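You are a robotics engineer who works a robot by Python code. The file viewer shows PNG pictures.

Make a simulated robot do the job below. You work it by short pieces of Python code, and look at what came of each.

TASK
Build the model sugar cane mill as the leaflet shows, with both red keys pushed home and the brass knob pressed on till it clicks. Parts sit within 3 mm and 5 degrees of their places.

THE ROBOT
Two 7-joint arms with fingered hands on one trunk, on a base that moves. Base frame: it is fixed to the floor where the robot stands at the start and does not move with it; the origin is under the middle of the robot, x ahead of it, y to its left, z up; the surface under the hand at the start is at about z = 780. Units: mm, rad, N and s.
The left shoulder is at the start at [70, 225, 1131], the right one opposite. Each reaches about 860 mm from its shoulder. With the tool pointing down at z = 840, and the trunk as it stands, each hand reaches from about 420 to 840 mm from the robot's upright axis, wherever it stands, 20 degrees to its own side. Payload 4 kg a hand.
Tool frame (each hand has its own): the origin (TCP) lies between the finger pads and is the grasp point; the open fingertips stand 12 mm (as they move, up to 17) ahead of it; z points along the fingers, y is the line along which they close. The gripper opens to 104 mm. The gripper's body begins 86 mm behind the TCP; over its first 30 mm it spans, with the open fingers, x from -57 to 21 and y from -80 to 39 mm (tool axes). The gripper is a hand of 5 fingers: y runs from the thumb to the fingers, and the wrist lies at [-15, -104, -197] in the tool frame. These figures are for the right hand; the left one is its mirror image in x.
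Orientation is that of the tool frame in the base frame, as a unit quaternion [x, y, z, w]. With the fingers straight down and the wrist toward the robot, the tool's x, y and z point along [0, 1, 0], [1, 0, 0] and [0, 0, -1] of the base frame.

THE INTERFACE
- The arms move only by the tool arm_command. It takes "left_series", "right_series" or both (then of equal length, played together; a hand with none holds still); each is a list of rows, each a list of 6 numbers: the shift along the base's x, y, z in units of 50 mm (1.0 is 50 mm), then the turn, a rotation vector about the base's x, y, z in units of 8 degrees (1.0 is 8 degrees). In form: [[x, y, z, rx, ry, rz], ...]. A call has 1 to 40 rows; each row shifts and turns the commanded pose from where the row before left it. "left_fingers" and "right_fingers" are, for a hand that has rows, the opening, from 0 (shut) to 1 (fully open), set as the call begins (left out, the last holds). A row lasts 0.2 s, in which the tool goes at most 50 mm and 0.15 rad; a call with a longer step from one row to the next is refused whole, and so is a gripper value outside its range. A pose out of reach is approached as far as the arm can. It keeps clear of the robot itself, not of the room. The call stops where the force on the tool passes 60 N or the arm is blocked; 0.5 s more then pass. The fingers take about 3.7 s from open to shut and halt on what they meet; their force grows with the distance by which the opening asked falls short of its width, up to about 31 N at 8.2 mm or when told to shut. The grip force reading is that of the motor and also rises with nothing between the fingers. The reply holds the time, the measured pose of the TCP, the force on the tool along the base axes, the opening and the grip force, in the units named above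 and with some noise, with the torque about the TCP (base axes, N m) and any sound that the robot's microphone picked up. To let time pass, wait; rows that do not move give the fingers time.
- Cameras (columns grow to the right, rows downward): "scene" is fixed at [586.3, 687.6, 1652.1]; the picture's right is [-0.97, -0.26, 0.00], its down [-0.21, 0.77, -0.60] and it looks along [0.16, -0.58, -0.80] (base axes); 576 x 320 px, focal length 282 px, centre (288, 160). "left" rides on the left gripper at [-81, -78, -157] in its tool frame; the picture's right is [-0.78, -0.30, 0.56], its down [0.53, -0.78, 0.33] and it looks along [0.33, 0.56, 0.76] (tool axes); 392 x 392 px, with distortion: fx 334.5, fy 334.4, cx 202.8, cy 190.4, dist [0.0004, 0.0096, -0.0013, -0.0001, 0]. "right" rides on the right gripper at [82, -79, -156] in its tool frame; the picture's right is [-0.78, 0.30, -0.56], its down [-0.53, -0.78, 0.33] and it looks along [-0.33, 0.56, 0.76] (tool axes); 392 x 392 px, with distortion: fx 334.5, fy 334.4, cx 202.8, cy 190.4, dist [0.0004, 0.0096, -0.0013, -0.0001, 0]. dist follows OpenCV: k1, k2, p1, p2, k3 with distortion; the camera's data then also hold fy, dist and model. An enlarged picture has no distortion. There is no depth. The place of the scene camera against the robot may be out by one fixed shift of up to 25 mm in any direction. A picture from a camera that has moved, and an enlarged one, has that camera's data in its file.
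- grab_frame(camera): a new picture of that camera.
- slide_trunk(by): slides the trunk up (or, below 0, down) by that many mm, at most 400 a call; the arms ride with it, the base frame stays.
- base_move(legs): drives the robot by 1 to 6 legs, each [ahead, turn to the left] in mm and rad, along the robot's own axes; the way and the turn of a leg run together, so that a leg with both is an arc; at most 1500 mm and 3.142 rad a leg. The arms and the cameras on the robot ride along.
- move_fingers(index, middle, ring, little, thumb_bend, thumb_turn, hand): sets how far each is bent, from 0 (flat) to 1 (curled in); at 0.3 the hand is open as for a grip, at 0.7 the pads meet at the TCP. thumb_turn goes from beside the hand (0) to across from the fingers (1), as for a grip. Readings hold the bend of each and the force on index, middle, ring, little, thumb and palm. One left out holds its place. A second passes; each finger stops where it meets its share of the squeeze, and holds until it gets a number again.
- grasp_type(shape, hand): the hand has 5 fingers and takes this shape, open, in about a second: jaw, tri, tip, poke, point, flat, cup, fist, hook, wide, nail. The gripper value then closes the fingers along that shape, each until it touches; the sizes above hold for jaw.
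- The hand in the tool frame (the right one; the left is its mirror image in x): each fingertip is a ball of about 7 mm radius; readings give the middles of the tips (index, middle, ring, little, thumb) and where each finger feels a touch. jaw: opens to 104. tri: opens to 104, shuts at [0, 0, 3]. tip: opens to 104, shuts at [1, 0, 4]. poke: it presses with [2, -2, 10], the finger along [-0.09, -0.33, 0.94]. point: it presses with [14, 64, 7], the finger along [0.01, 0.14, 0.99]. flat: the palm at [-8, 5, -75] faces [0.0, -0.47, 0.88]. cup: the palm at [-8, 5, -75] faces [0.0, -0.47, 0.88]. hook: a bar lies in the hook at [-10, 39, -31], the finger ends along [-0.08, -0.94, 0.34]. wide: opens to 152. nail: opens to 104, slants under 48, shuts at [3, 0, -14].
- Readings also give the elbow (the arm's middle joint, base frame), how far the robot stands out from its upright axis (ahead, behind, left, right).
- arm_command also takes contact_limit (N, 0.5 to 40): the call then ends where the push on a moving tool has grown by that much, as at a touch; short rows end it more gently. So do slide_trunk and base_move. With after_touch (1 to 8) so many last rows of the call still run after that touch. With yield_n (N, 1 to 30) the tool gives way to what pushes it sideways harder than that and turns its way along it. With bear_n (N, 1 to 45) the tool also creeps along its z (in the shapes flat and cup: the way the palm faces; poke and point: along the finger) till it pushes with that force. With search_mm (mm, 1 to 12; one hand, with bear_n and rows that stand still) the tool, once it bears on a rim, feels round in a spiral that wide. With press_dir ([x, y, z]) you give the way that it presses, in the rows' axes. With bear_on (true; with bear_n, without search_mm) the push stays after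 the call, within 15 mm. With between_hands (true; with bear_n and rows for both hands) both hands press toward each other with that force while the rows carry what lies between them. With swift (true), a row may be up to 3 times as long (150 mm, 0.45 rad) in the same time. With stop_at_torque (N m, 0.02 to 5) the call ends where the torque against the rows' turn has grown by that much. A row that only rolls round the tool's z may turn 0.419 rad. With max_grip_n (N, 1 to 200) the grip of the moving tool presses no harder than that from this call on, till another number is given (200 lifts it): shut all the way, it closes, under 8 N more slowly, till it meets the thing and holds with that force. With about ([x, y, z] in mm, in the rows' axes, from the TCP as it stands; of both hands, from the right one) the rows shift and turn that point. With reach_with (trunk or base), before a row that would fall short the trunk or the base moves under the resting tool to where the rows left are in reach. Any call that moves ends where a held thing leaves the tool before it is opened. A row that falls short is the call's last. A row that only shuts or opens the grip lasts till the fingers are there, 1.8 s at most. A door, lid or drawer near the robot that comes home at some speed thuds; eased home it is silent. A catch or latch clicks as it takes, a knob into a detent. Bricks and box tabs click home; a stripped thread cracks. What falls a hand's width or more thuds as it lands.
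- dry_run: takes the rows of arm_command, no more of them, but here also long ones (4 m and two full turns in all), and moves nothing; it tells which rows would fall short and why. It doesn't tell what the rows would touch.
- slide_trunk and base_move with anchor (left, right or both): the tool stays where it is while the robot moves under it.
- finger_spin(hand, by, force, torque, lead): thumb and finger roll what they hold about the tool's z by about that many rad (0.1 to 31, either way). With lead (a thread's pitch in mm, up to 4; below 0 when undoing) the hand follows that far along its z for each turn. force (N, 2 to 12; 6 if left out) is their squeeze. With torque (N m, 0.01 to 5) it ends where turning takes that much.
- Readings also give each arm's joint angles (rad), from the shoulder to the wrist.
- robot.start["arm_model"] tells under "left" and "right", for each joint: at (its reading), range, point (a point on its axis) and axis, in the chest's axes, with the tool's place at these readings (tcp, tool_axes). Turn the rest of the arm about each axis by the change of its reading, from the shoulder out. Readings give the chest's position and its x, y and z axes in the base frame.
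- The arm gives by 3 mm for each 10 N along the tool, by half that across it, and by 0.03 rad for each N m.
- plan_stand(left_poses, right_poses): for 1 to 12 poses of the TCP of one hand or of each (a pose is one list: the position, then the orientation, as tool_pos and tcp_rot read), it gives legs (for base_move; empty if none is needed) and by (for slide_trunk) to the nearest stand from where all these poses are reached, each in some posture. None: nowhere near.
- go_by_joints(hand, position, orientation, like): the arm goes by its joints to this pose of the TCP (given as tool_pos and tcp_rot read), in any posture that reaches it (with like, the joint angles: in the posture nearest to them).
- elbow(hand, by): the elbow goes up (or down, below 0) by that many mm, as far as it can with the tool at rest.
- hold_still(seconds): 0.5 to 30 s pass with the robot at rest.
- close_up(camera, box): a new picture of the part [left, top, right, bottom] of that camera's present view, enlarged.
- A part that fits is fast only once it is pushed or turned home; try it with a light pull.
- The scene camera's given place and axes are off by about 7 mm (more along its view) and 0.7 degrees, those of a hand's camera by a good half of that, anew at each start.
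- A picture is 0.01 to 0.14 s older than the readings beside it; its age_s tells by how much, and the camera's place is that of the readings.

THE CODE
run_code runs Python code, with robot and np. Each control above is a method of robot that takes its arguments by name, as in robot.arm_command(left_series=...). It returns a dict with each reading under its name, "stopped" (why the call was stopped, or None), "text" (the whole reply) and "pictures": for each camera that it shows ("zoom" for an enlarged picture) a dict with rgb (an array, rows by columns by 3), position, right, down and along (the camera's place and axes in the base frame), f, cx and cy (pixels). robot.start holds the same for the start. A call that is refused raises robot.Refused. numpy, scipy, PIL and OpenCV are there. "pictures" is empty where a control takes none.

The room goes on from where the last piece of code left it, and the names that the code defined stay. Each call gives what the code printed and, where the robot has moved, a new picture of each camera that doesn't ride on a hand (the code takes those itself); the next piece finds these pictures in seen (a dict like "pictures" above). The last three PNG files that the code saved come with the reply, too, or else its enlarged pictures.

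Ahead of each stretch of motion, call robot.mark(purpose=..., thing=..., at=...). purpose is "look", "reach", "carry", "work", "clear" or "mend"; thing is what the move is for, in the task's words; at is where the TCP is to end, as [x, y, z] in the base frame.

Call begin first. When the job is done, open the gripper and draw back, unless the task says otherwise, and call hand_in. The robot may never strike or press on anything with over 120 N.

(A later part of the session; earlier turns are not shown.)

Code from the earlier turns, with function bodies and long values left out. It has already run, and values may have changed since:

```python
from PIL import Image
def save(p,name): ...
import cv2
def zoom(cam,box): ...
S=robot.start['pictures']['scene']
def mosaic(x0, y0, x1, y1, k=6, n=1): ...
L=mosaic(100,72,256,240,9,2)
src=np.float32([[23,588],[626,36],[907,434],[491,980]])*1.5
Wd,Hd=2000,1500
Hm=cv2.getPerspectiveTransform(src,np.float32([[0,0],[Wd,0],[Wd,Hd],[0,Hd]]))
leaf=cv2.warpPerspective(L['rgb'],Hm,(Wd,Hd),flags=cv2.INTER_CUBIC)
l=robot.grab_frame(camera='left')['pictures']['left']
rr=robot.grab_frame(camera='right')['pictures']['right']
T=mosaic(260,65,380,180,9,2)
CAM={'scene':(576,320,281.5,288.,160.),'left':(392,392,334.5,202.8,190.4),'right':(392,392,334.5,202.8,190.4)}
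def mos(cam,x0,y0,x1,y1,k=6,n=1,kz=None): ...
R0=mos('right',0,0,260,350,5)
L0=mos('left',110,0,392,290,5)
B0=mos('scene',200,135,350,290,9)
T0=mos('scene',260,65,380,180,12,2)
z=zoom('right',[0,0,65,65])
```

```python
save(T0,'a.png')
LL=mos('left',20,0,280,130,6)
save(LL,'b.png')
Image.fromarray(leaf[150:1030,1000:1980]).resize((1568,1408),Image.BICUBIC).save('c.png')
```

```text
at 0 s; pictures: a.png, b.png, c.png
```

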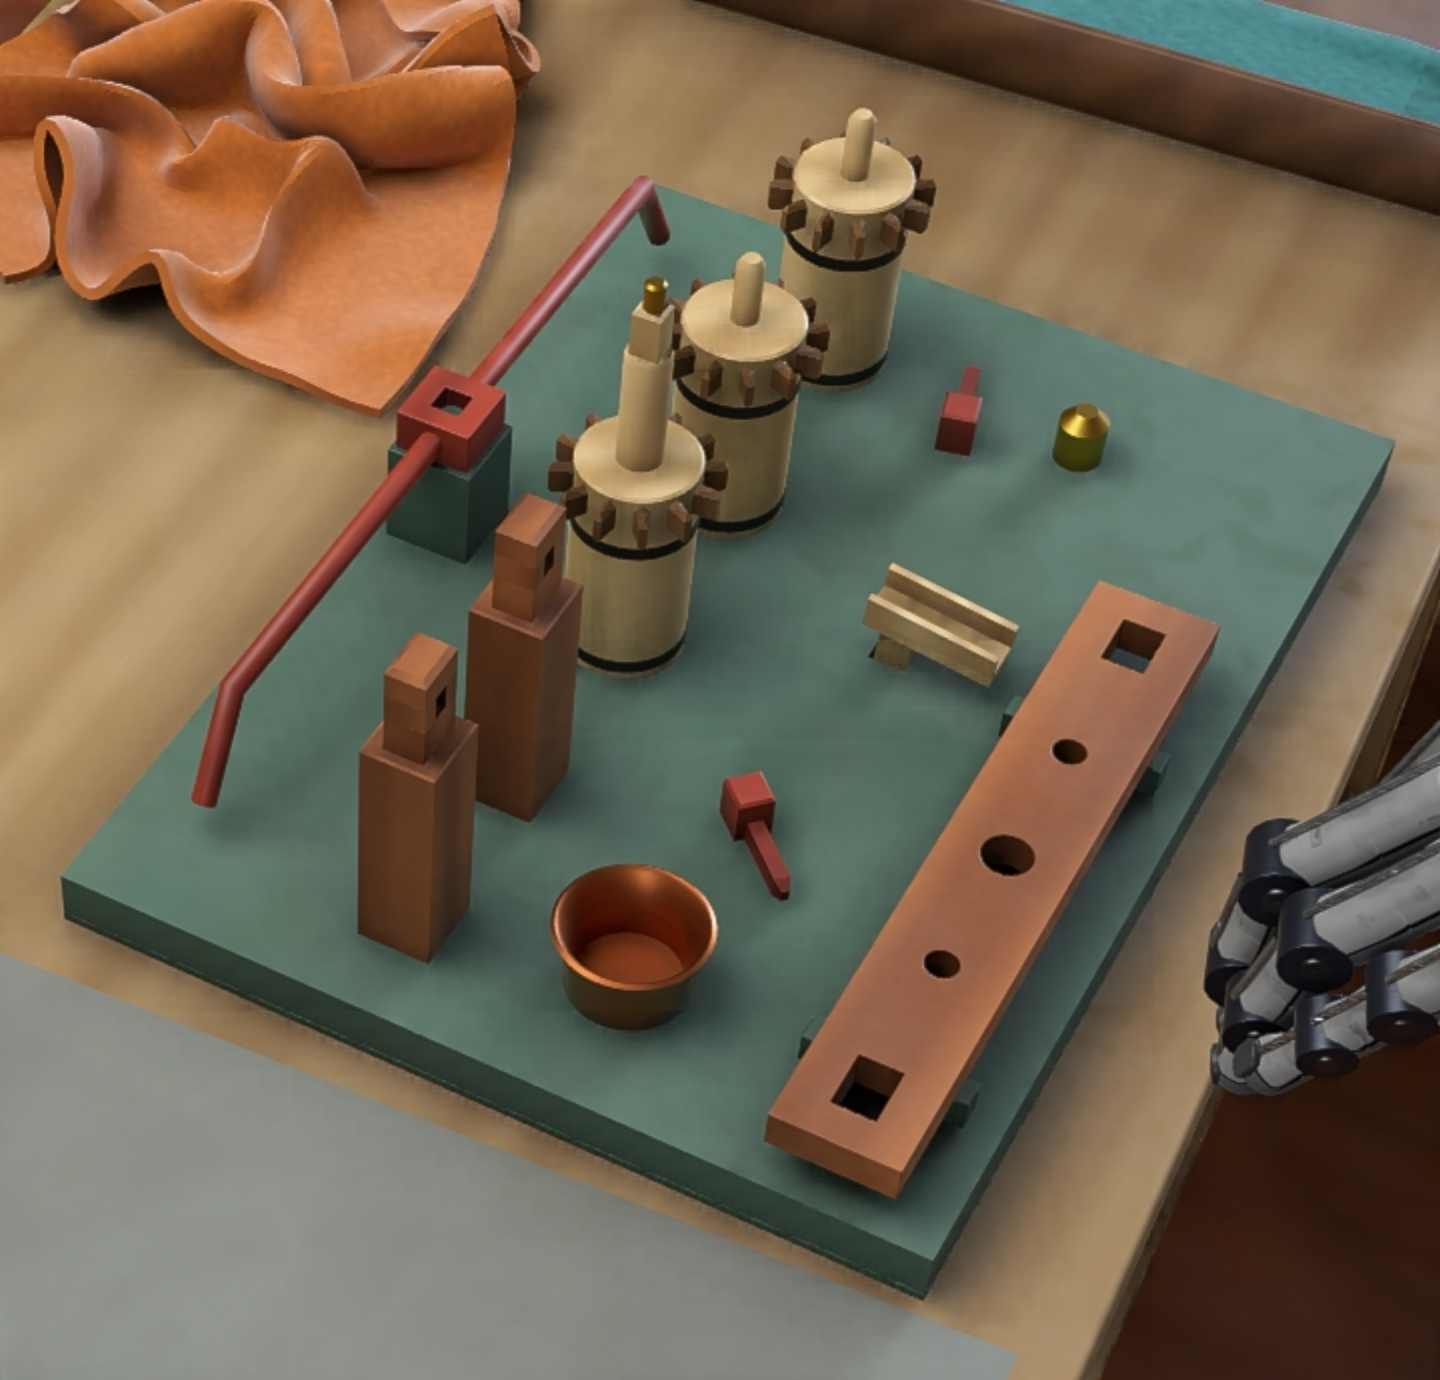

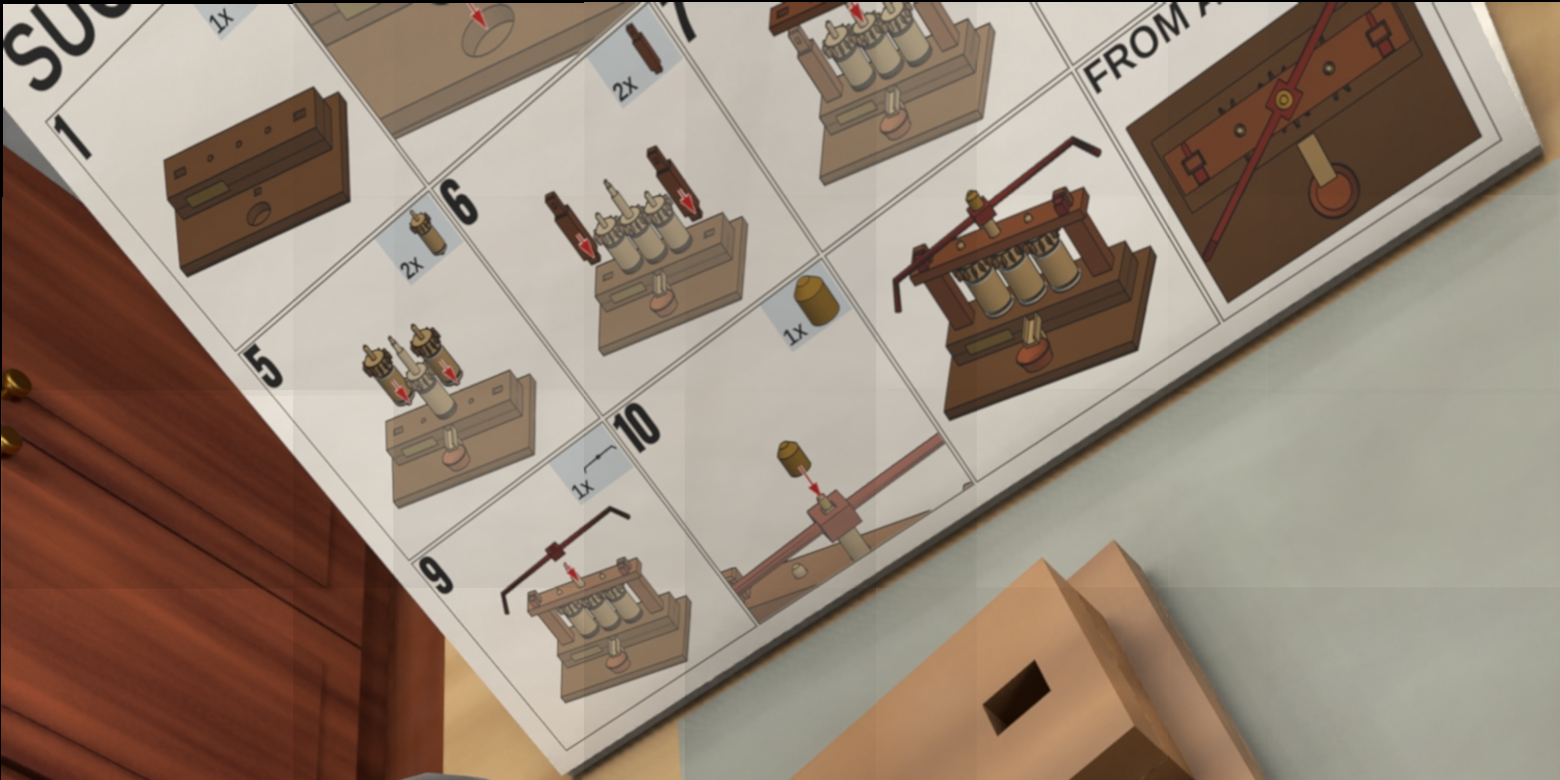

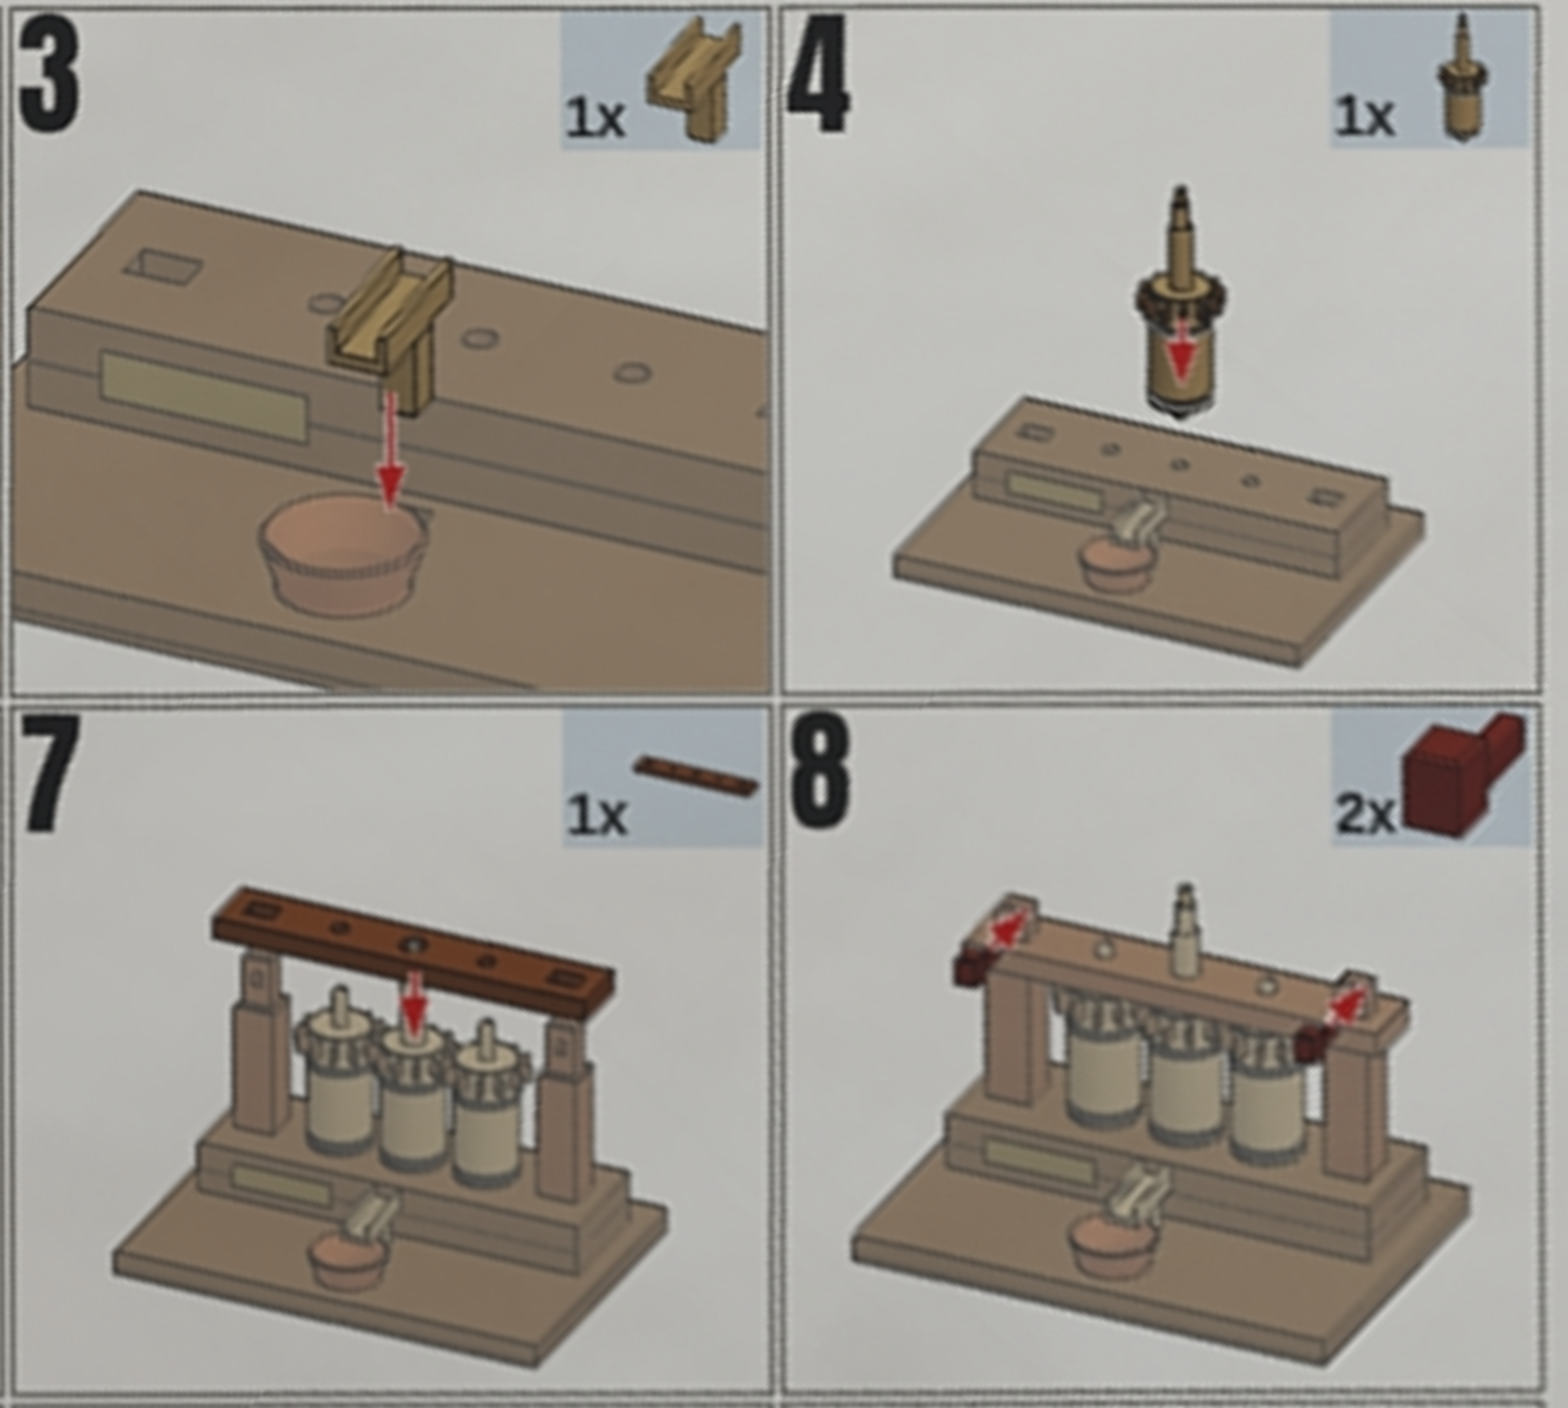

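```python
from scipy.spatial.transform import Rotation as Rot
from scipy.optimize import least_squares
np.set_printoptions(precision=2,suppress=True,linewidth=160)
V={'T0':T0,'R0':R0,'L0':L0,'B0':B0}
OBS={}
def ob(name,**k):
    OBS.setdefault(name,{}).update(k)
ob('knob',T0=(1085,408),R0=(615,1215));ob('rC',T0=(863,112),R0=(994,882));ob('rB',T0=(752,257),R0=(753,624));ob('rA',T0=(656,281),R0=(587,251))
ob('tray--',T0=(1394,442),R0=(524,1706));ob('beam+-',T0=(1099,581),R0=(263,1084));ob('beam--',T0=(1219,625),R0=(107,1229))
ob('bh1+-',T0=(1123,618),R0=(173,1086));ob('bh1--',T0=(1166,632),R0=(120,1132));ob('bh1-+',T0=(1144,674),R0=(45,1068));ob('bh1++',T0=(1101,658),R0=(101,1020))
ob('hub+-',T0=(437,366),R0=(750,428));ob('hub--',T0=(504,392),R0=(693,473));ob('hub-+',T0=(467,440),R0=(628,400));ob('hub++',T0=(398,411),R0=(686,358))
ob('p2b-+',T0=(529,822),R0=(106,352),L0=(1393,186));ob('p2b--',T0=(568,771),R0=(187,430));ob('p2s-+',T0=(543,638),R0=(157,138));ob('p2s--',T0=(583,586),R0=(248,229))
ob('sp+-',T0=(893,564),R0=(364,828));ob('sp--',T0=(1019,627),R0=(213,956));ob('sp++',T0=(868,600),R0=(306,771));ob('sp-+',T0=(996,665),R0=(149,896))
ob('ped--',T0=(508,507),R0=(626,571))
ob('beam++',T0=(767,1116),L0=(1174,649));ob('beam-+',T0=(902,1173),L0=(1228,795));ob('beamb-+',T0=(896,1199),L0=(1238,815))
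ob('bh2+-',T0=(858,1054),L0=(1339,636));ob('bh2--',T0=(905,1073),L0=(1360,688));ob('bh2-+',T0=(879,1122),L0=(1265,724));ob('bh2++',T0=(831,1103),L0=(1245,672))
ob('tray-+',T0=(933,1261),L0=(1243,903));ob('trayb-+',T0=(924,1298),L0=(1257,931));ob('tray++',T0=(62,877),L0=(952,94))
ob('p1b-+',T0=(427,963),L0=(1136,315));ob('p1b--',T0=(470,907),L0=(1231,268));ob('p1s-+',T0=(434,782),L0=(1053,106));ob('p1s--',T0=(478,724),L0=(1163,47));ob('p1s++',T0=(359,752),L0=(1027,43))
ob('mat+-',B0=(488,64),L0=(885,109));ob('mat--',B0=(1302,385),L0=(1285,1050))
ob('pl+-',B0=(386,393),L0=(478,450));ob('pl--',B0=(884,489),L0=(697,819));ob('bl+-',B0=(426,388),L0=(419,465));ob('bl--',B0=(629,427),L0=(496,605))
ob('m1+-',B0=(496,440),L0=(413,550));ob('m1--',B0=(533,447),L0=(425,575));ob('m1-+',B0=(518,494),L0=(382,613));ob('m1++',B0=(480,486),L0=(369,588));ob('h1',B0=(461,598),L0=(281,681))
ZG={'tray':['tray--','tray-+','tray++','p2b-+','p2b--','p1b-+','p1b--','ped--'],
    'beam':[k for k in OBS if k.startswith('bh') or (k.startswith('beam') and 'beamb' not in k)],
    'hub':[k for k in OBS if k.startswith('hub')],'sh':['p2s-+','p2s--','p1s-+','p1s--','p1s++'],
    'table':['mat+-','mat--','trayb-+'],'pl':['pl+-','pl--'],'bl':['bl+-','bl--','m1+-','m1--','m1-+','m1++','h1']}
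COR={c:np.zeros(6) for c in CAM}
VC={}
def nomR(v):
    R=np.array([v['right'],v['down'],v['along']],float).T
    u,s,vt=np.linalg.svd(R);return u@vt
def campose(v,cor=None,vc=None):
    c=COR[v['cam']] if cor is None else cor
    if vc is None: vc=v.get('vc',np.zeros(6))
    if 'R' not in v: v['R']=nomR(v)
    R=v['R'];c=c+vc
    return v['position']+R@c[:3],R@Rot.from_rotvec(c[3:]/1000).as_matrix()
def proj(v,P,pose=None):
    p,R=pose or campose(v);q=(np.asarray(P,float)-p)@R
    return np.stack([v['cx']+v['f']*q[...,0]/q[...,2],v['cy']+v['f']*q[...,1]/q[...,2]],-1)
def ray(v,uv):
    p,R=campose(v);d=R@np.array([(uv[0]-v['cx'])/v['f'],(uv[1]-v['cy'])/v['f'],1]);return p,d/np.linalg.norm(d)
def onz(v,uv,z):
    p,d=ray(v,uv);return p+d*(z-p[2])/d[2]
def tri(lst):
    A=np.zeros((3,3));b=np.zeros(3)
    for v,uv in lst:
        p,d=ray(v,uv);M=np.eye(3)-np.outer(d,d);A+=M;b+=M@p
    return np.linalg.solve(A,b)
PT={};ZV={};PRI={}
def BA(verbose=True):
    from scipy.sparse import lil_matrix
    names=[k for k in OBS if len(OBS[k])>1 or k in PRI];cams=list(CAM);gs=list(ZG);vs=[k for k in V if V[k]['cam']!='scene']
    P0=[PT[n] if n in PT else (PRI[n][0] if len(OBS[n])<2 else tri([(V[k],uv) for k,uv in OBS[n].items()])) for n in names]
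    idx={n:i for i,n in enumerate(names)}
    x0=np.concatenate([COR[c] for c in cams]+[V[k].get('vc',np.zeros(6)) for k in vs]+[np.ravel(P0),[np.mean([P0[idx[n]][2] for n in ZG[g] if n in idx]) for g in gs]])
    by={k:([idx[n] for n in names if k in OBS[n]],np.array([OBS[n][k] for n in names if k in OBS[n]],float)) for k in V}
    sig={'scene':np.array([15,15,15,10,10,10.]),'left':np.array([3,3,4,6,6,6.]),'right':np.array([3,3,4,6,6,6.])}
    o=18+6*len(vs)
    def f(x,det=False):
        cor={c:x[6*i:6*i+6] for i,c in enumerate(cams)};vc={k:x[18+6*i:24+6*i] for i,k in enumerate(vs)}
        P=x[o:o+3*len(names)].reshape(-1,3);zg=x[o+3*len(names):]
        r=[cor[c]/sig[c] for c in cams]+[vc[k]/np.array([.4,.4,.4,1.2,1.2,1.2]) for k in vs]
        for k,(ii,uv) in by.items():
            if not ii: continue
            e=proj(V[k],P[ii],campose(V[k],cor[V[k]['cam']],vc.get(k,np.zeros(6))))-uv
            if det: print(k,'rms',np.sqrt((e**2).mean()).round(2),[(names[ii[j]],e[j].round(1)) for j in range(len(ii)) if np.abs(e[j]).max()>2.5],vc.get(k,''))
            r.append(e.ravel()/1.2)
        for g,z in zip(gs,zg): r.append(np.array([(P[idx[n],2]-z)/0.2 for n in ZG[g] if n in idx]))
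        for n,(p,s) in PRI.items():
            if n in idx: r.append((P[idx[n]]-p)/s)
        return np.concatenate(r)
    s=least_squares(f,x0,loss='soft_l1',f_scale=2.,max_nfev=40);x=s.x
    for i,c in enumerate(cams):COR[c]=x[6*i:6*i+6]
    for i,k in enumerate(vs):V[k]['vc']=x[18+6*i:24+6*i]
    for n,p in zip(names,x[o:o+3*len(names)].reshape(-1,3)):PT[n]=p
    ZV.update(zip(gs,x[o+3*len(names):]))
    if verbose:
        f(x,True);sd=np.sqrt(np.diag(np.linalg.pinv(s.jac.T@s.jac)))
        for i,c in enumerate(cams):print(c,COR[c],'sd',sd[6*i:6*i+6])
        print({g:round(float(z),1) for g,z in ZV.items()})
BA()
for n in PT:print(n,PT[n])
```

```text
T0 rms 1.28 [('tray--', array([ 0.3, -2.7])), ('beam--', array([7.6, 1. ]))] 
R0 rms 0.74 [] [ 0.05 -0.01 -0.05 -0.38 -0.13 -0.23]
L0 rms 0.54 [] [ 0.02  0.02  0.05 -0.14  0.01  0.13]
B0 rms 0.49 [] 
scene [-1.82 13.39 17.49 -2.92  1.89 -6.04] sd [ 7.28  5.4  10.2   2.52  3.9   3.62]
left [ 1.06  1.09  6.37 -3.64  0.14  3.5 ] sd [2.58 2.57 3.95 3.52 3.44 3.89]
right [  2.85  -0.52  -6.95 -15.54  -3.4   -6.5 ] sd [3.04 2.49 4.08 4.45 4.06 3.98]
{'tray': 799.3, 'beam': 824.5, 'hub': 853.5, 'sh': 883.7, 'table': 778.0, 'pl': 795.4, 'bl': 829.7}
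knob [ 572.29 -284.31  820.09]
rC [ 669.   -313.79  905.1 ]
rB [ 691.4  -227.5   904.84]
rA [ 711.34 -149.9   950.95]
tray-- [ 461.23 -323.28  799.2 ]
beam+- [ 556.26 -193.2   824.51]
beam-- [ 511.83 -182.82  824.51]
bh1+- [ 545.9  -177.17  824.54]
bh1-- [ 531.17 -173.67  824.62]
bh1-+ [ 535.96 -153.16  824.5 ]
bh1++ [ 551.11 -156.54  824.55]
hub+- [ 793.29 -205.1   853.65]
hub-- [ 766.59 -198.38  853.48]
hub-+ [ 773.53 -172.17  853.43]
hub++ [ 800.21 -178.9   853.64]
p2b-+ [721.47 -55.48 799.31]
p2b-- [714.74 -82.56 799.23]
p2s-+ [721.51 -55.72 883.78]
p2s-- [715.15 -82.12 883.77]
sp+- [ 625.4  -179.36  827.35]
sp-- [ 579.1  -167.8   820.41]
sp++ [ 630.65 -160.36  826.89]
sp-+ [ 584.17 -148.47  820.02]
ped-- [ 764.07 -200.24  799.39]
beam++ [621.3   62.19 824.45]
beam-+ [578.76  72.67 824.49]
beamb-+ [578.99  72.73 811.39]
bh2+- [599.18  31.89 824.5 ]
bh2-- [584.36  35.71 824.57]
bh2-+ [589.19  56.43 824.65]
bh2++ [604.21  52.76 824.59]
tray-+ [563.94  83.24 799.23]
trayb-+ [564.13  83.31 778.14]
tray++ [863.02   8.06 799.29]
p1b-+ [738.88  12.01 799.27]
p1b-- [731.62 -14.02 799.37]
p1s-+ [739.37  11.48 883.74]
p1s-- [732.05 -14.77 883.71]
p1s++ [764.14   5.51 883.69]
mat+- [904.71  22.34 777.96]
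mat-- [533.51  94.71 777.99]
pl+- [880.66 206.93 795.42]
pl-- [681.85 196.91 795.38]
bl+- [854.85 220.35 829.65]
bl-- [775.83 216.48 829.63]
m1+- [821.83 235.22 829.68]
m1-- [807.73 234.65 829.73]
m1-+ [806.47 255.   829.69]
m1++ [820.81 255.8  829.71]
h1 [811.82 301.1  829.71]
at 0 s; pictures: none, as the robot has not moved
```

```python
del OBS['beam--']
zb=ZV['bl'];zp=ZV['pl'];zt=ZV['tray']
for n,uv,z in [('h2',(416.5,729),zb),('h3',(368.5,869),zb),('m2+-',(301,996),zb),('m2--',(345,1005),zb),('m2-+',(326,1068),zb),('m2++',(280,1058),zb),('bl++',(165,1088),zb),('bl-+',(407,1143),zb),
  ('pl++',(97,1150),zp),('pl-+',(696,1292),zp),('sq+-',(562,783),zp),('sq--',(597,790),zp),('sq-+',(588,823),zp),('sq++',(553,816),zp),('potL',(640,830),zp),('potR',(763,830),zp),('potT',(701,772),zp),('potB',(701,889),zp)]:
    print(n,onz(B0,uv,z))
print('pot rim',tri([(T0,(635,926)),(L0,(1275,363))]))
for uv in [(551,926),(719,926),(635,863),(635,990)]:print(onz(T0,uv,828))
print('key1 top',[tri([(T0,a),(R0,b)]) for a,b in [((946,392),(694,1070)),((982,396),(672,1103)),((977,423),(632,1078)),((940,420),(652,1044))]])
print('key2 top',[onz(T0,uv,818) for uv in [(724,778),(760,771),(775,800),(738,808)]],onz(T0,(783,893),803))
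print('leaf',[onz(B0,uv,778) for uv in [(461,84)]],onz(L0,(22,646),778),onz(L0,(835,130),778))
print(robot.plan_stand(left_poses=[[660,20,820,.707,.707,0,0],[810,460,900,.707,.707,0,0],[669,-313,890,.707,.707,0,0]])['text'])
print(robot.plan_stand(right_poses=[[660,20,820,.707,.707,0,0],[810,460,900,.707,.707,0,0],[669,-313,890,.707,.707,0,0]])['text'])
W=mos('scene',0,0,576,320,2.5);save(W,'a.png')
```

```text
h2 [809.47 352.65 829.68]
h3 [807.12 404.31 829.68]
m2+- [812.54 450.2  829.68]
m2-- [797.87 449.18 829.68]
m2-+ [796.25 469.67 829.68]
m2++ [811.43 470.59 829.68]
bl++ [842.6  489.   829.68]
bl-+ [763.43 484.74 829.68]
pl++ [866.52 504.72 795.4 ]
pl-+ [667.73 495.03 795.4 ]
sq+- [762.23 344.07 795.4 ]
sq-- [749.51 343.29 795.4 ]
sq-+ [748.72 355.88 795.4 ]
sq++ [761.34 356.67 795.4 ]
potL [730.44 353.51 795.4 ]
potR [689.07 342.06 795.4 ]
potT [716.14 326.97 795.4 ]
potB [703.79 368.44 795.4 ]
pot rim [675.37   1.64 826.06]
[700.35  10.36 828.  ]
[649.92  -3.72 828.  ]
[680.72 -22.22 828.  ]
[669.64  28.52 828.  ]
key1 top [array([ 622.32, -287.58,  813.54]), array([ 609.22, -285.53,  816.29]), array([ 609.28, -272.37,  815.33]), array([ 622.42, -273.58,  812.59])]
key2 top [array([661.74, -75.06, 818.  ]), array([651.01, -81.29, 818.  ]), array([643.84, -69.98, 818.  ]), array([654.75, -63.3 , 818.  ])] [634.67 -44.62 803.  ]
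leaf [array([912.5 ,  36.99, 778.  ])] [1000.28  452.86  778.  ] [912.72  39.02 778.  ]
legs: [[150.0, 0.0], [0.0, -0.524]]
by: 0.0
legs: [[0.0, 0.927], [375.0, 0.0], [0.0, -0.665]]
by: 0.0
at 0 s; pictures: scene, a.png
```

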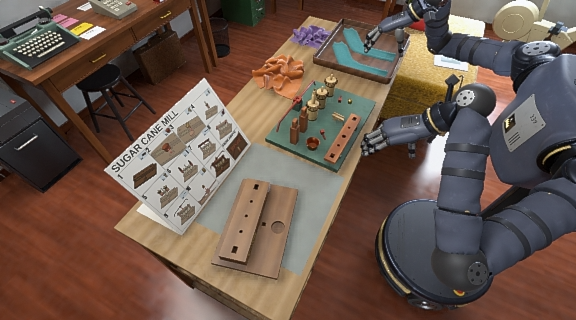

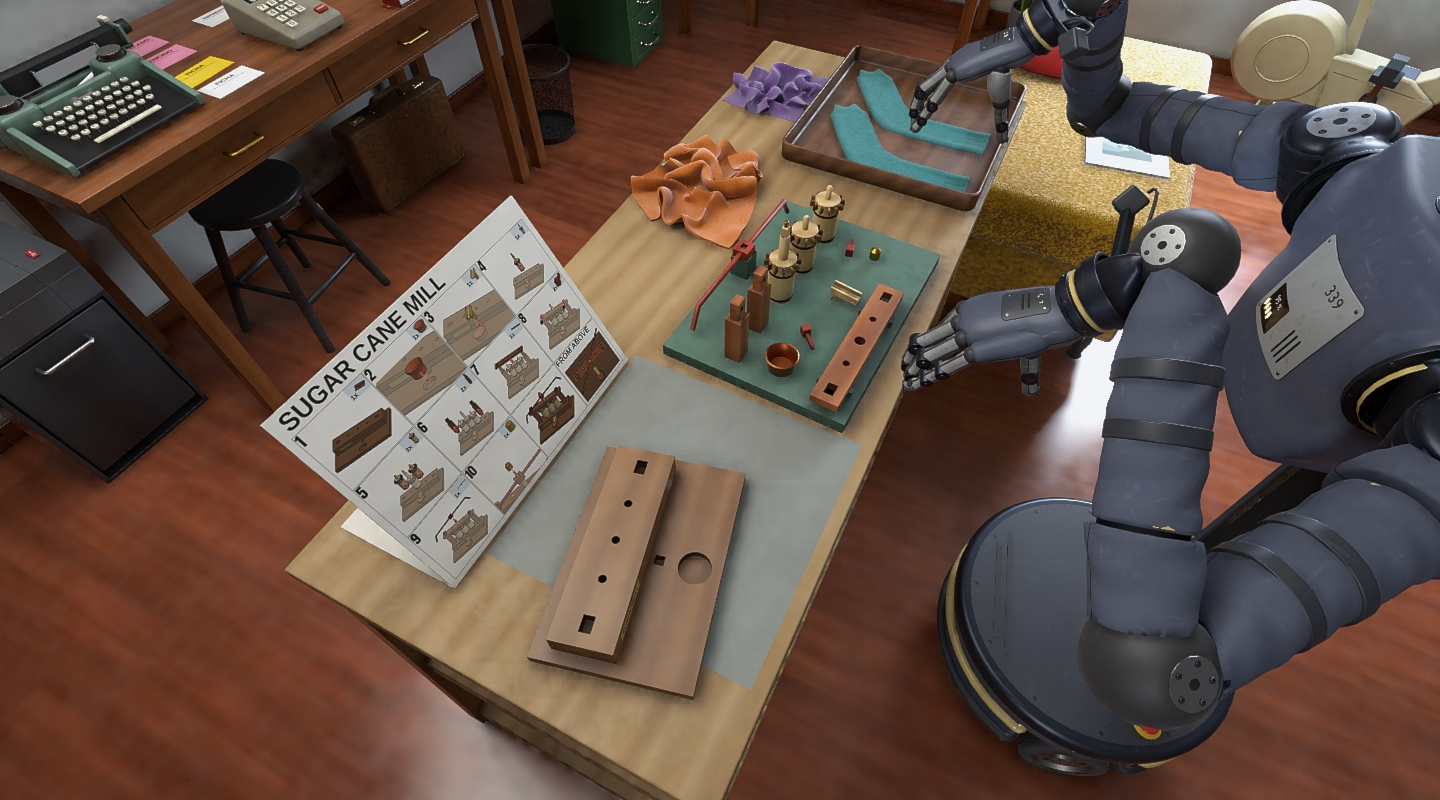

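```python
AM=robot.start['arm_model']
def rv(a): return cv2.Rodrigues(np.asarray(a,float))[0]
def FK(h,q):
    m=AM[h];R=np.eye(3);t=np.zeros(3);P=[];A=[]
    for i in range(7):
        p=np.array(m['point'][i]);a=np.array(m['axis'][i]);a=a/np.linalg.norm(a)
        P.append(R@p+t);A.append(R@a)
        Ri=rv(a*(q[i]-m['at'][i]));t=R@(p-Ri@p)+t;R=R@Ri
    return R@np.array(m['tcp'])+t,R@np.array(m['tool_axes']).T,np.array(P),np.array(A)
def IK(h,p,R,q0=None,it=80):
    m=AM[h];rg=np.array(m['range']);q=np.array(m['at'] if q0 is None else q0,float);mid=rg.mean(1);hw=(rg[:,1]-rg[:,0])/2
    for k in range(it):
        t,Rt,P,A=FK(h,q)
        e=np.r_[(p-t)/300,Rot.from_matrix(R@Rt.T).as_rotvec()]
        J=np.vstack([np.cross(A,t-P).T/300,A.T]);Ji=J.T@np.linalg.inv(J@J.T+1e-3*np.eye(6))
        g=-((q-mid)/hw)**5/hw
        dq=Ji@e+(np.eye(7)-Ji@J)@g*(0.3 if k<it-10 else 0)
        dq*=min(1,0.3/np.abs(dq).max()) if np.abs(dq).max()>0 else 1
        q=np.clip(q+dq,rg[:,0],rg[:,1])
    return q,np.linalg.norm(e),np.minimum(q-rg[:,0],rg[:,1]-q),P
D0=np.array([[0,1,0],[1,0,0],[0,0,-1.]]).T
def Rz(d): return rv([0,0,np.radians(d)])
def TR(yaw,roll=0,pitch=0): return Rz(yaw)@D0@rv([0,np.radians(roll),0])@rv([np.radians(pitch),0,0])
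print(TR(90,-20))
poses={'pot':([675,2,825],TR(-60)),'potP':([710,348,815],TR(20)),'sp':([608,-165,822],TR(76,-15)),'spP':([748,350,822],TR(93,-15)),
'rA':([711,-150,910],TR(-14)),'rC':([669,-314,895],TR(-14)),'rP':([807,404,925],TR(3)),'p1':([748,-5,900],TR(-14)),'pP':([804,460,930],TR(3)),'pPhi':([804,460,1000],TR(3)),
'beam':([567,-60,822],TR(-14)),'beamhi':([809,352,1010],TR(3)),'k1':([616,-280,812],TR(-5,-15)),'k2':([653,-72,812],TR(33,0)),'k2b':([653,-72,812],TR(-147,0)),'kP':([770,460,940],TR(93,-15)),'kP2':([780,245,940],TR(93,-15)),'kP2b':([780,245,940],TR(-87,0)),
'sw':([783,-189,848],TR(-14)),'swP':([809,352,1010],TR(33)),'knob':([572,-284,812],TR(-14))}
def evals(bx,by,th,dz=0,v=False):
    Rb=rv([0,0,th]);c=np.array([bx,by,1131+dz]);out={}
    for n,(p,R) in poses.items():
        q,e,m,P=IK('right',Rb.T@(np.array(p)-c),Rb.T@R,it=50)
        out[n]=(round(float(m.min()),2),int(m.argmin())) if e<0.003 else (-round(float(e),2),-1)
        if v:print(n,q,round(e,3),Rb@P[3]+c)
    return out
for s in [(150,300,.4),(200,300,.2),(200,330,0),(100,200,.8),(120,260,.6)]:
    print(s,evals(*s))
K=mos('right',110,195,175,260,12);save(K,'a.png')
K2=mos('right',15,0,80,65,12);save(K2,'b.png')
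K3=mos('scene',312,105,350,145,24,4);save(K3,'c.png')
```

```text
[[-0.94  0.    0.34]
 [ 0.    1.   -0.  ]
 [-0.34  0.   -0.94]]
(150, 300, 0.4) {'pot': (0.28, 5), 'potP': (0.52, 3), 'sp': (0.39, 5), 'spP': (0.79, 3), 'rA': (0.49, 5), 'rC': (0.52, 5), 'rP': (0.4, 5), 'p1': (0.44, 3), 'pP': (0.4, 5), 'pPhi': (0.38, 5), 'beam': (0.07, 3), 'beamhi': (0.38, 5), 'k1': (0.65, 5), 'k2': (0.58, 3), 'k2b': (-0.17, -1), 'kP': (0.76, 5), 'kP2': (0.7, 5), 'kP2b': (0.12, 5), 'sw': (0.73, 5), 'swP': (0.55, 5), 'knob': (0.57, 5)}
(200, 300, 0.2) {'pot': (0.11, 5), 'potP': (0.49, 5), 'sp': (0.46, 5), 'spP': (0.78, 3), 'rA': (0.49, 3), 'rC': (0.58, 5), 'rP': (0.42, 5), 'p1': (0.37, 3), 'pP': (0.44, 5), 'pPhi': (0.43, 5), 'beam': (-0.01, -1), 'beamhi': (0.42, 5), 'k1': (0.61, 3), 'k2': (0.48, 3), 'k2b': (-0.27, -1), 'kP': (0.69, 1), 'kP2': (0.7, 5), 'kP2b': (0.18, 5), 'sw': (0.86, 3), 'swP': (0.58, 5), 'knob': (0.6, 5)}
(200, 330, 0) {'pot': (0.13, 5), 'potP': (0.57, 5), 'sp': (0.62, 5), 'spP': (0.78, 1), 'rA': (0.66, 3), 'rC': (0.82, 5), 'rP': (0.49, 1), 'p1': (0.54, 3), 'pP': (0.33, 1), 'pPhi': (0.33, 1), 'beam': (0.12, 3), 'beamhi': (0.49, 5), 'k1': (0.75, 3), 'k2': (0.63, 3), 'k2b': (-0.15, -1), 'kP': (0.5, 1), 'kP2': (0.69, 5), 'kP2b': (0.16, 5), 'sw': (0.88, 5), 'swP': (0.64, 5), 'knob': (0.73, 5)}
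(100, 200, 0.8) {'pot': (0.04, 5), 'potP': (0.54, 3), 'sp': (0.34, 5), 'spP': (0.8, 3), 'rA': (0.35, 5), 'rC': (0.42, 5), 'rP': (0.36, 5), 'p1': (0.33, 5), 'pP': (0.36, 5), 'pPhi': (0.3, 5), 'beam': (0.0, 3), 'beamhi': (0.3, 5), 'k1': (0.59, 5), 'k2': (0.49, 3), 'k2b': (-0.02, -1), 'kP': (0.75, 5), 'kP2': (0.76, 3), 'kP2b': (0.02, 5), 'sw': (0.55, 5), 'swP': (0.52, 5), 'knob': (0.54, 0)}
(120, 260, 0.6) {'pot': (0.15, 5), 'potP': (0.52, 3), 'sp': (0.35, 5), 'spP': (0.79, 3), 'rA': (0.41, 5), 'rC': (0.46, 5), 'rP': (0.38, 5), 'p1': (0.43, 3), 'pP': (0.37, 5), 'pPhi': (0.33, 5), 'beam': (0.05, 3), 'beamhi': (0.34, 5), 'k1': (0.61, 5), 'k2': (0.55, 5), 'k2b': (-0.08, -1), 'kP': (0.75, 5), 'kP2': (0.75, 5), 'kP2b': (0.07, 5), 'sw': (0.63, 5), 'swP': (0.53, 5), 'knob': (0.55, 5)}
at 0 s; pictures: a.png, b.png, c.png
```

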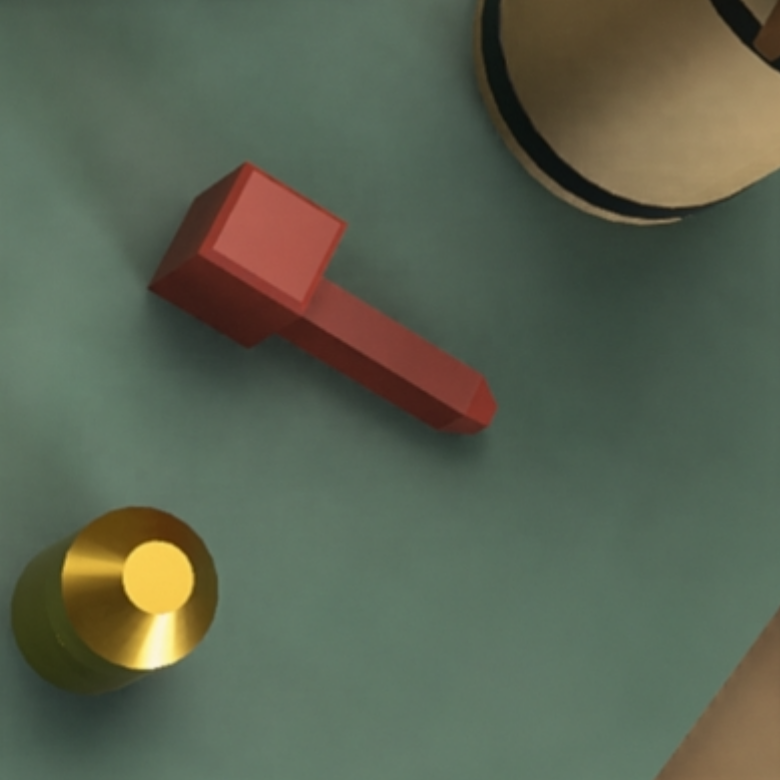

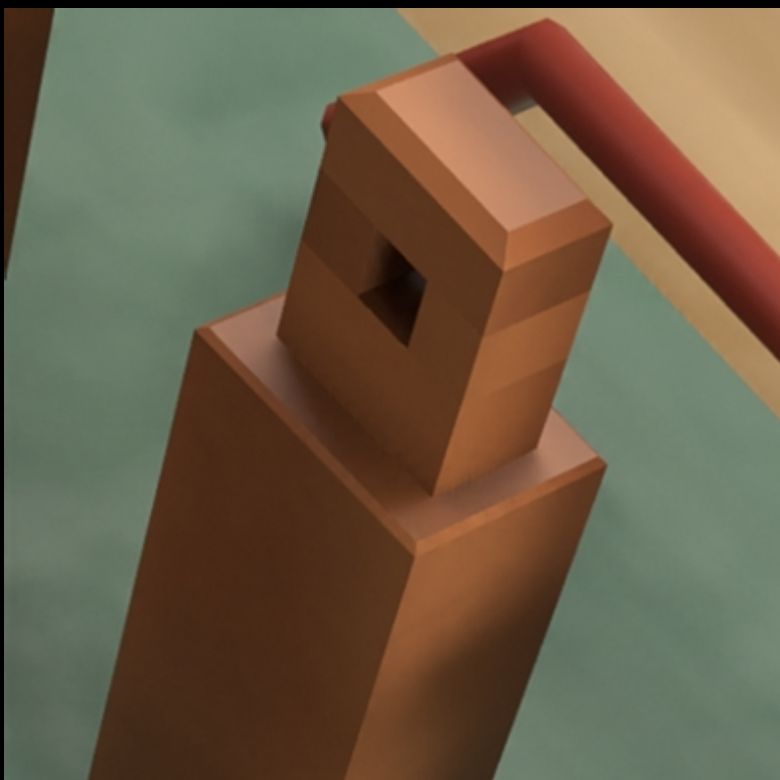

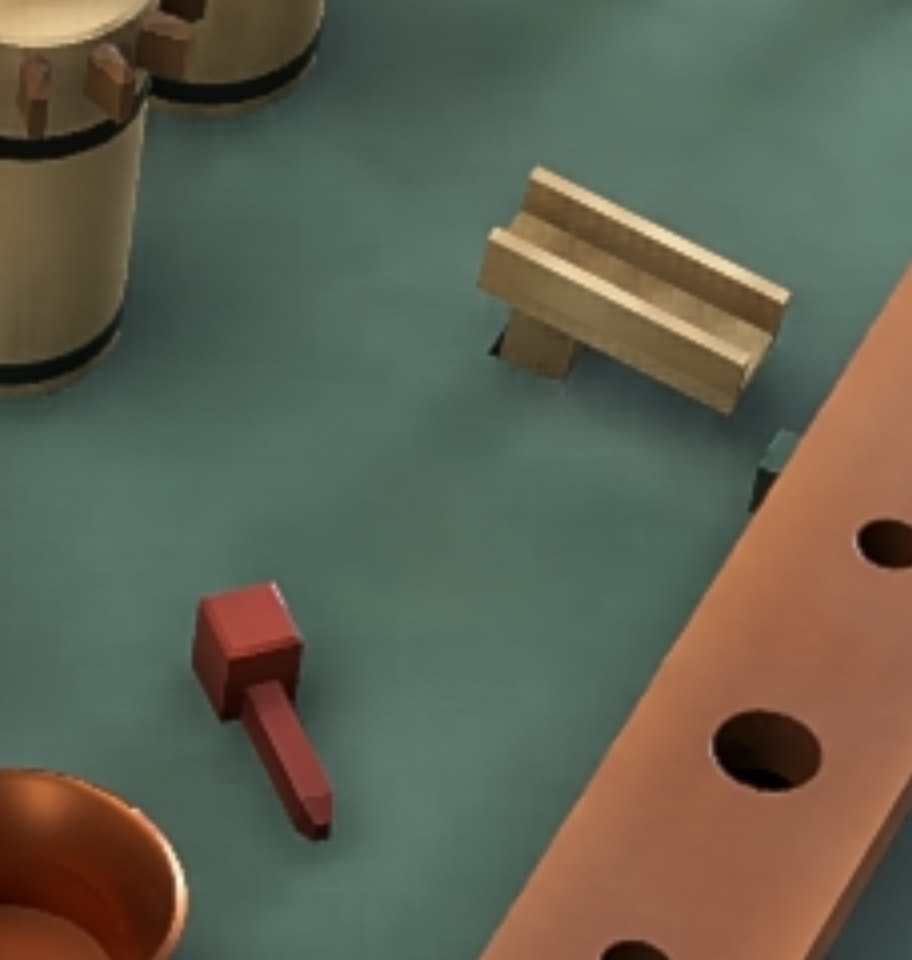

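```python
del poses['k2b'];poses['kP2b']=([780,245,940],TR(-87,15))
for s in [(170,320,.15,0),(170,320,.15,100),(170,300,.3,100),(150,280,.4,100),(170,320,.15,160)]:
    print(s,evals(*s))
CT={}
for h,v in (('left',L0),('right',R0)):
    Rt=Rot.from_quat(robot.start[h+'_tcp_rot']).as_matrix();pt=np.array(robot.start[h+'_tool_pos'])
    CT[h]=(Rt.T@(v['position']-pt),Rt.T@nomR(v))
print(CT)
def fake(h,p,R):
    return dict(cam=h,position=np.asarray(p)+R@CT[h][0],R=R@CT[h][1],f=334.5,cx=202.8,cy=190.4)
pts=np.array([[710,348,795],[809,352,830],[809,352,1000],[804,460,830],[804,460,950],[814,245,830],[814,245,950]])
for p,R in [([600,560,1000],TR(-35,0,-25)),([620,580,980],TR(-40,0,-30)),([640,600,960],TR(-50,15,-30)),([640,600,960],TR(-50,-15,-30))]:
    v=fake('left',p,R);print(R[:,2],v['position'],proj(v,pts).round().tolist())
    Rb=rv([0,0,.25]);c=np.array([170,310,1231]);q,e,m,P=IK('left',Rb.T@(p-c),Rb.T@R);print(q,e,m.min(),Rb@P[3]+c,Rb@P[5]+c)
```

```text
(170, 320, 0.15, 0) {'pot': (0.15, 5), 'potP': (0.57, 5), 'sp': (0.53, 5), 'spP': (0.88, 5), 'rA': (0.66, 3), 'rC': (0.68, 5), 'rP': (0.48, 5), 'p1': (0.54, 3), 'pP': (0.48, 1), 'pPhi': (0.47, 5), 'beam': (0.12, 3), 'beamhi': (0.44, 5), 'k1': (0.75, 3), 'k2': (0.63, 3), 'kP': (0.64, 1), 'kP2': (0.68, 5), 'kP2b': (0.06, 5), 'sw': (0.97, 5), 'swP': (0.61, 5), 'knob': (0.66, 5)}
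(170, 320, 0.15, 100) {'pot': (0.26, 5), 'potP': (0.76, 5), 'sp': (0.68, 5), 'spP': (0.86, 1), 'rA': (0.73, 3), 'rC': (0.87, 5), 'rP': (0.57, 5), 'p1': (0.62, 3), 'pP': (0.45, 1), 'pPhi': (0.47, 1), 'beam': (0.31, 3), 'beamhi': (0.48, 5), 'k1': (0.76, 0), 'k2': (0.77, 0), 'kP': (0.63, 1), 'kP2': (0.8, 5), 'kP2b': (-0.04, -1), 'sw': (1.15, 5), 'swP': (0.69, 5), 'knob': (0.76, 0)}
(170, 300, 0.3, 100) {'pot': (0.28, 5), 'potP': (0.71, 3), 'sp': (0.57, 5), 'spP': (0.97, 3), 'rA': (0.63, 3), 'rC': (0.74, 5), 'rP': (0.5, 5), 'p1': (0.51, 3), 'pP': (0.51, 5), 'pPhi': (0.44, 5), 'beam': (0.24, 3), 'beamhi': (0.42, 5), 'k1': (0.71, 0), 'k2': (0.66, 0), 'kP': (0.78, 1), 'kP2': (0.83, 5), 'kP2b': (-0.01, -1), 'sw': (0.94, 0), 'swP': (0.65, 5), 'knob': (0.7, 0)}
(150, 280, 0.4, 100) {'pot': (0.3, 5), 'potP': (0.72, 5), 'sp': (0.54, 5), 'spP': (0.98, 3), 'rA': (0.62, 3), 'rC': (0.7, 5), 'rP': (0.5, 5), 'p1': (0.51, 3), 'pP': (0.51, 5), 'pPhi': (0.43, 5), 'beam': (0.23, 3), 'beamhi': (0.41, 5), 'k1': (0.7, 0), 'k2': (0.64, 0), 'kP': (0.85, 1), 'kP2': (0.84, 3), 'kP2b': (-0.01, -1), 'sw': (0.9, 0), 'swP': (0.64, 5), 'knob': (0.68, 0)}
(170, 320, 0.15, 160) {'pot': (0.38, 5), 'potP': (0.77, 1), 'sp': (0.77, 5), 'spP': (0.81, 1), 'rA': (0.82, 3), 'rC': (0.96, 0), 'rP': (0.56, 1), 'p1': (0.72, 3), 'pP': (0.42, 1), 'pPhi': (0.46, 1), 'beam': (0.46, 3), 'beamhi': (0.53, 5), 'k1': (0.74, 0), 'k2': (0.88, 0), 'kP': (0.6, 1), 'kP2': (0.88, 5), 'kP2b': (-0.01, -1), 'sw': (1.15, 3), 'swP': (0.77, 5), 'knob': (0.74, 0)}
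{'left': (array([ -81. ,  -79.3, -156. ]), array([[-0.78,  0.54,  0.33],
       [-0.3 , -0.78,  0.56],
       [ 0.56,  0.33,  0.76]])), 'right': (array([  83.22,  -80.32, -154.67]), array([[-0.78, -0.53, -0.33],
       [ 0.3 , -0.78,  0.56],
       [-0.56,  0.33,  0.76]]))}
[ 0.35 -0.24 -0.91] [ 440.66  572.69 1107.87] [[370.0, 175.0], [297.0, 154.0], [226.0, 59.0], [255.0, 212.0], [200.0, 153.0], [334.0, 101.0], [294.0, 35.0]]
[ 0.63  1.12 -0.84  2.21  1.09 -0.58  0.11] 9.35144392457103e-16 0.30388468481541375 [ 209.58  852.91 1113.17] [ 462.84  674.39 1134.59]
[ 0.38 -0.32 -0.87] [ 455.57  612.23 1075.45] [[381.0, 174.0], [303.0, 159.0], [230.0, 61.0], [263.0, 218.0], [205.0, 152.0], [336.0, 109.0], [295.0, 43.0]]
[ 0.63  1.13 -0.89  2.03  1.56 -0.41 -0.43] 1.5101227022171514e-15 0.4782972103914669 [ 208.03  853.07 1113.24] [ 484.86  713.   1098.57]
[ 0.49 -0.24 -0.84] [ 466.86  646.19 1031.23] [[376.0, 122.0], [295.0, 137.0], [195.0, 61.0], [274.0, 202.0], [195.0, 150.0], [313.0, 84.0], [252.0, 33.0]]
[ 0.55  1.05 -0.78  1.9   1.81 -0.52 -1.06] 9.061246593134184e-16 0.6133518672798441 [ 214.57  841.14 1087.18] [ 506.11  734.38 1078.43]
[ 0.15 -0.53 -0.84] [ 504.71  677.95 1073.16] [[333.0, 193.0], [261.0, 171.0], [216.0, 60.0], [222.0, 220.0], [181.0, 141.0], [292.0, 134.0], [269.0, 64.0]]
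[ 0.46  0.77 -0.43  1.65  1.85 -1.03 -0.78] 6.140483734775574e-16 0.866056462147746 [ 246.85  794.   1023.17] [ 553.13  773.84 1070.65]
at 0 s; pictures: none, as the robot has not moved
```

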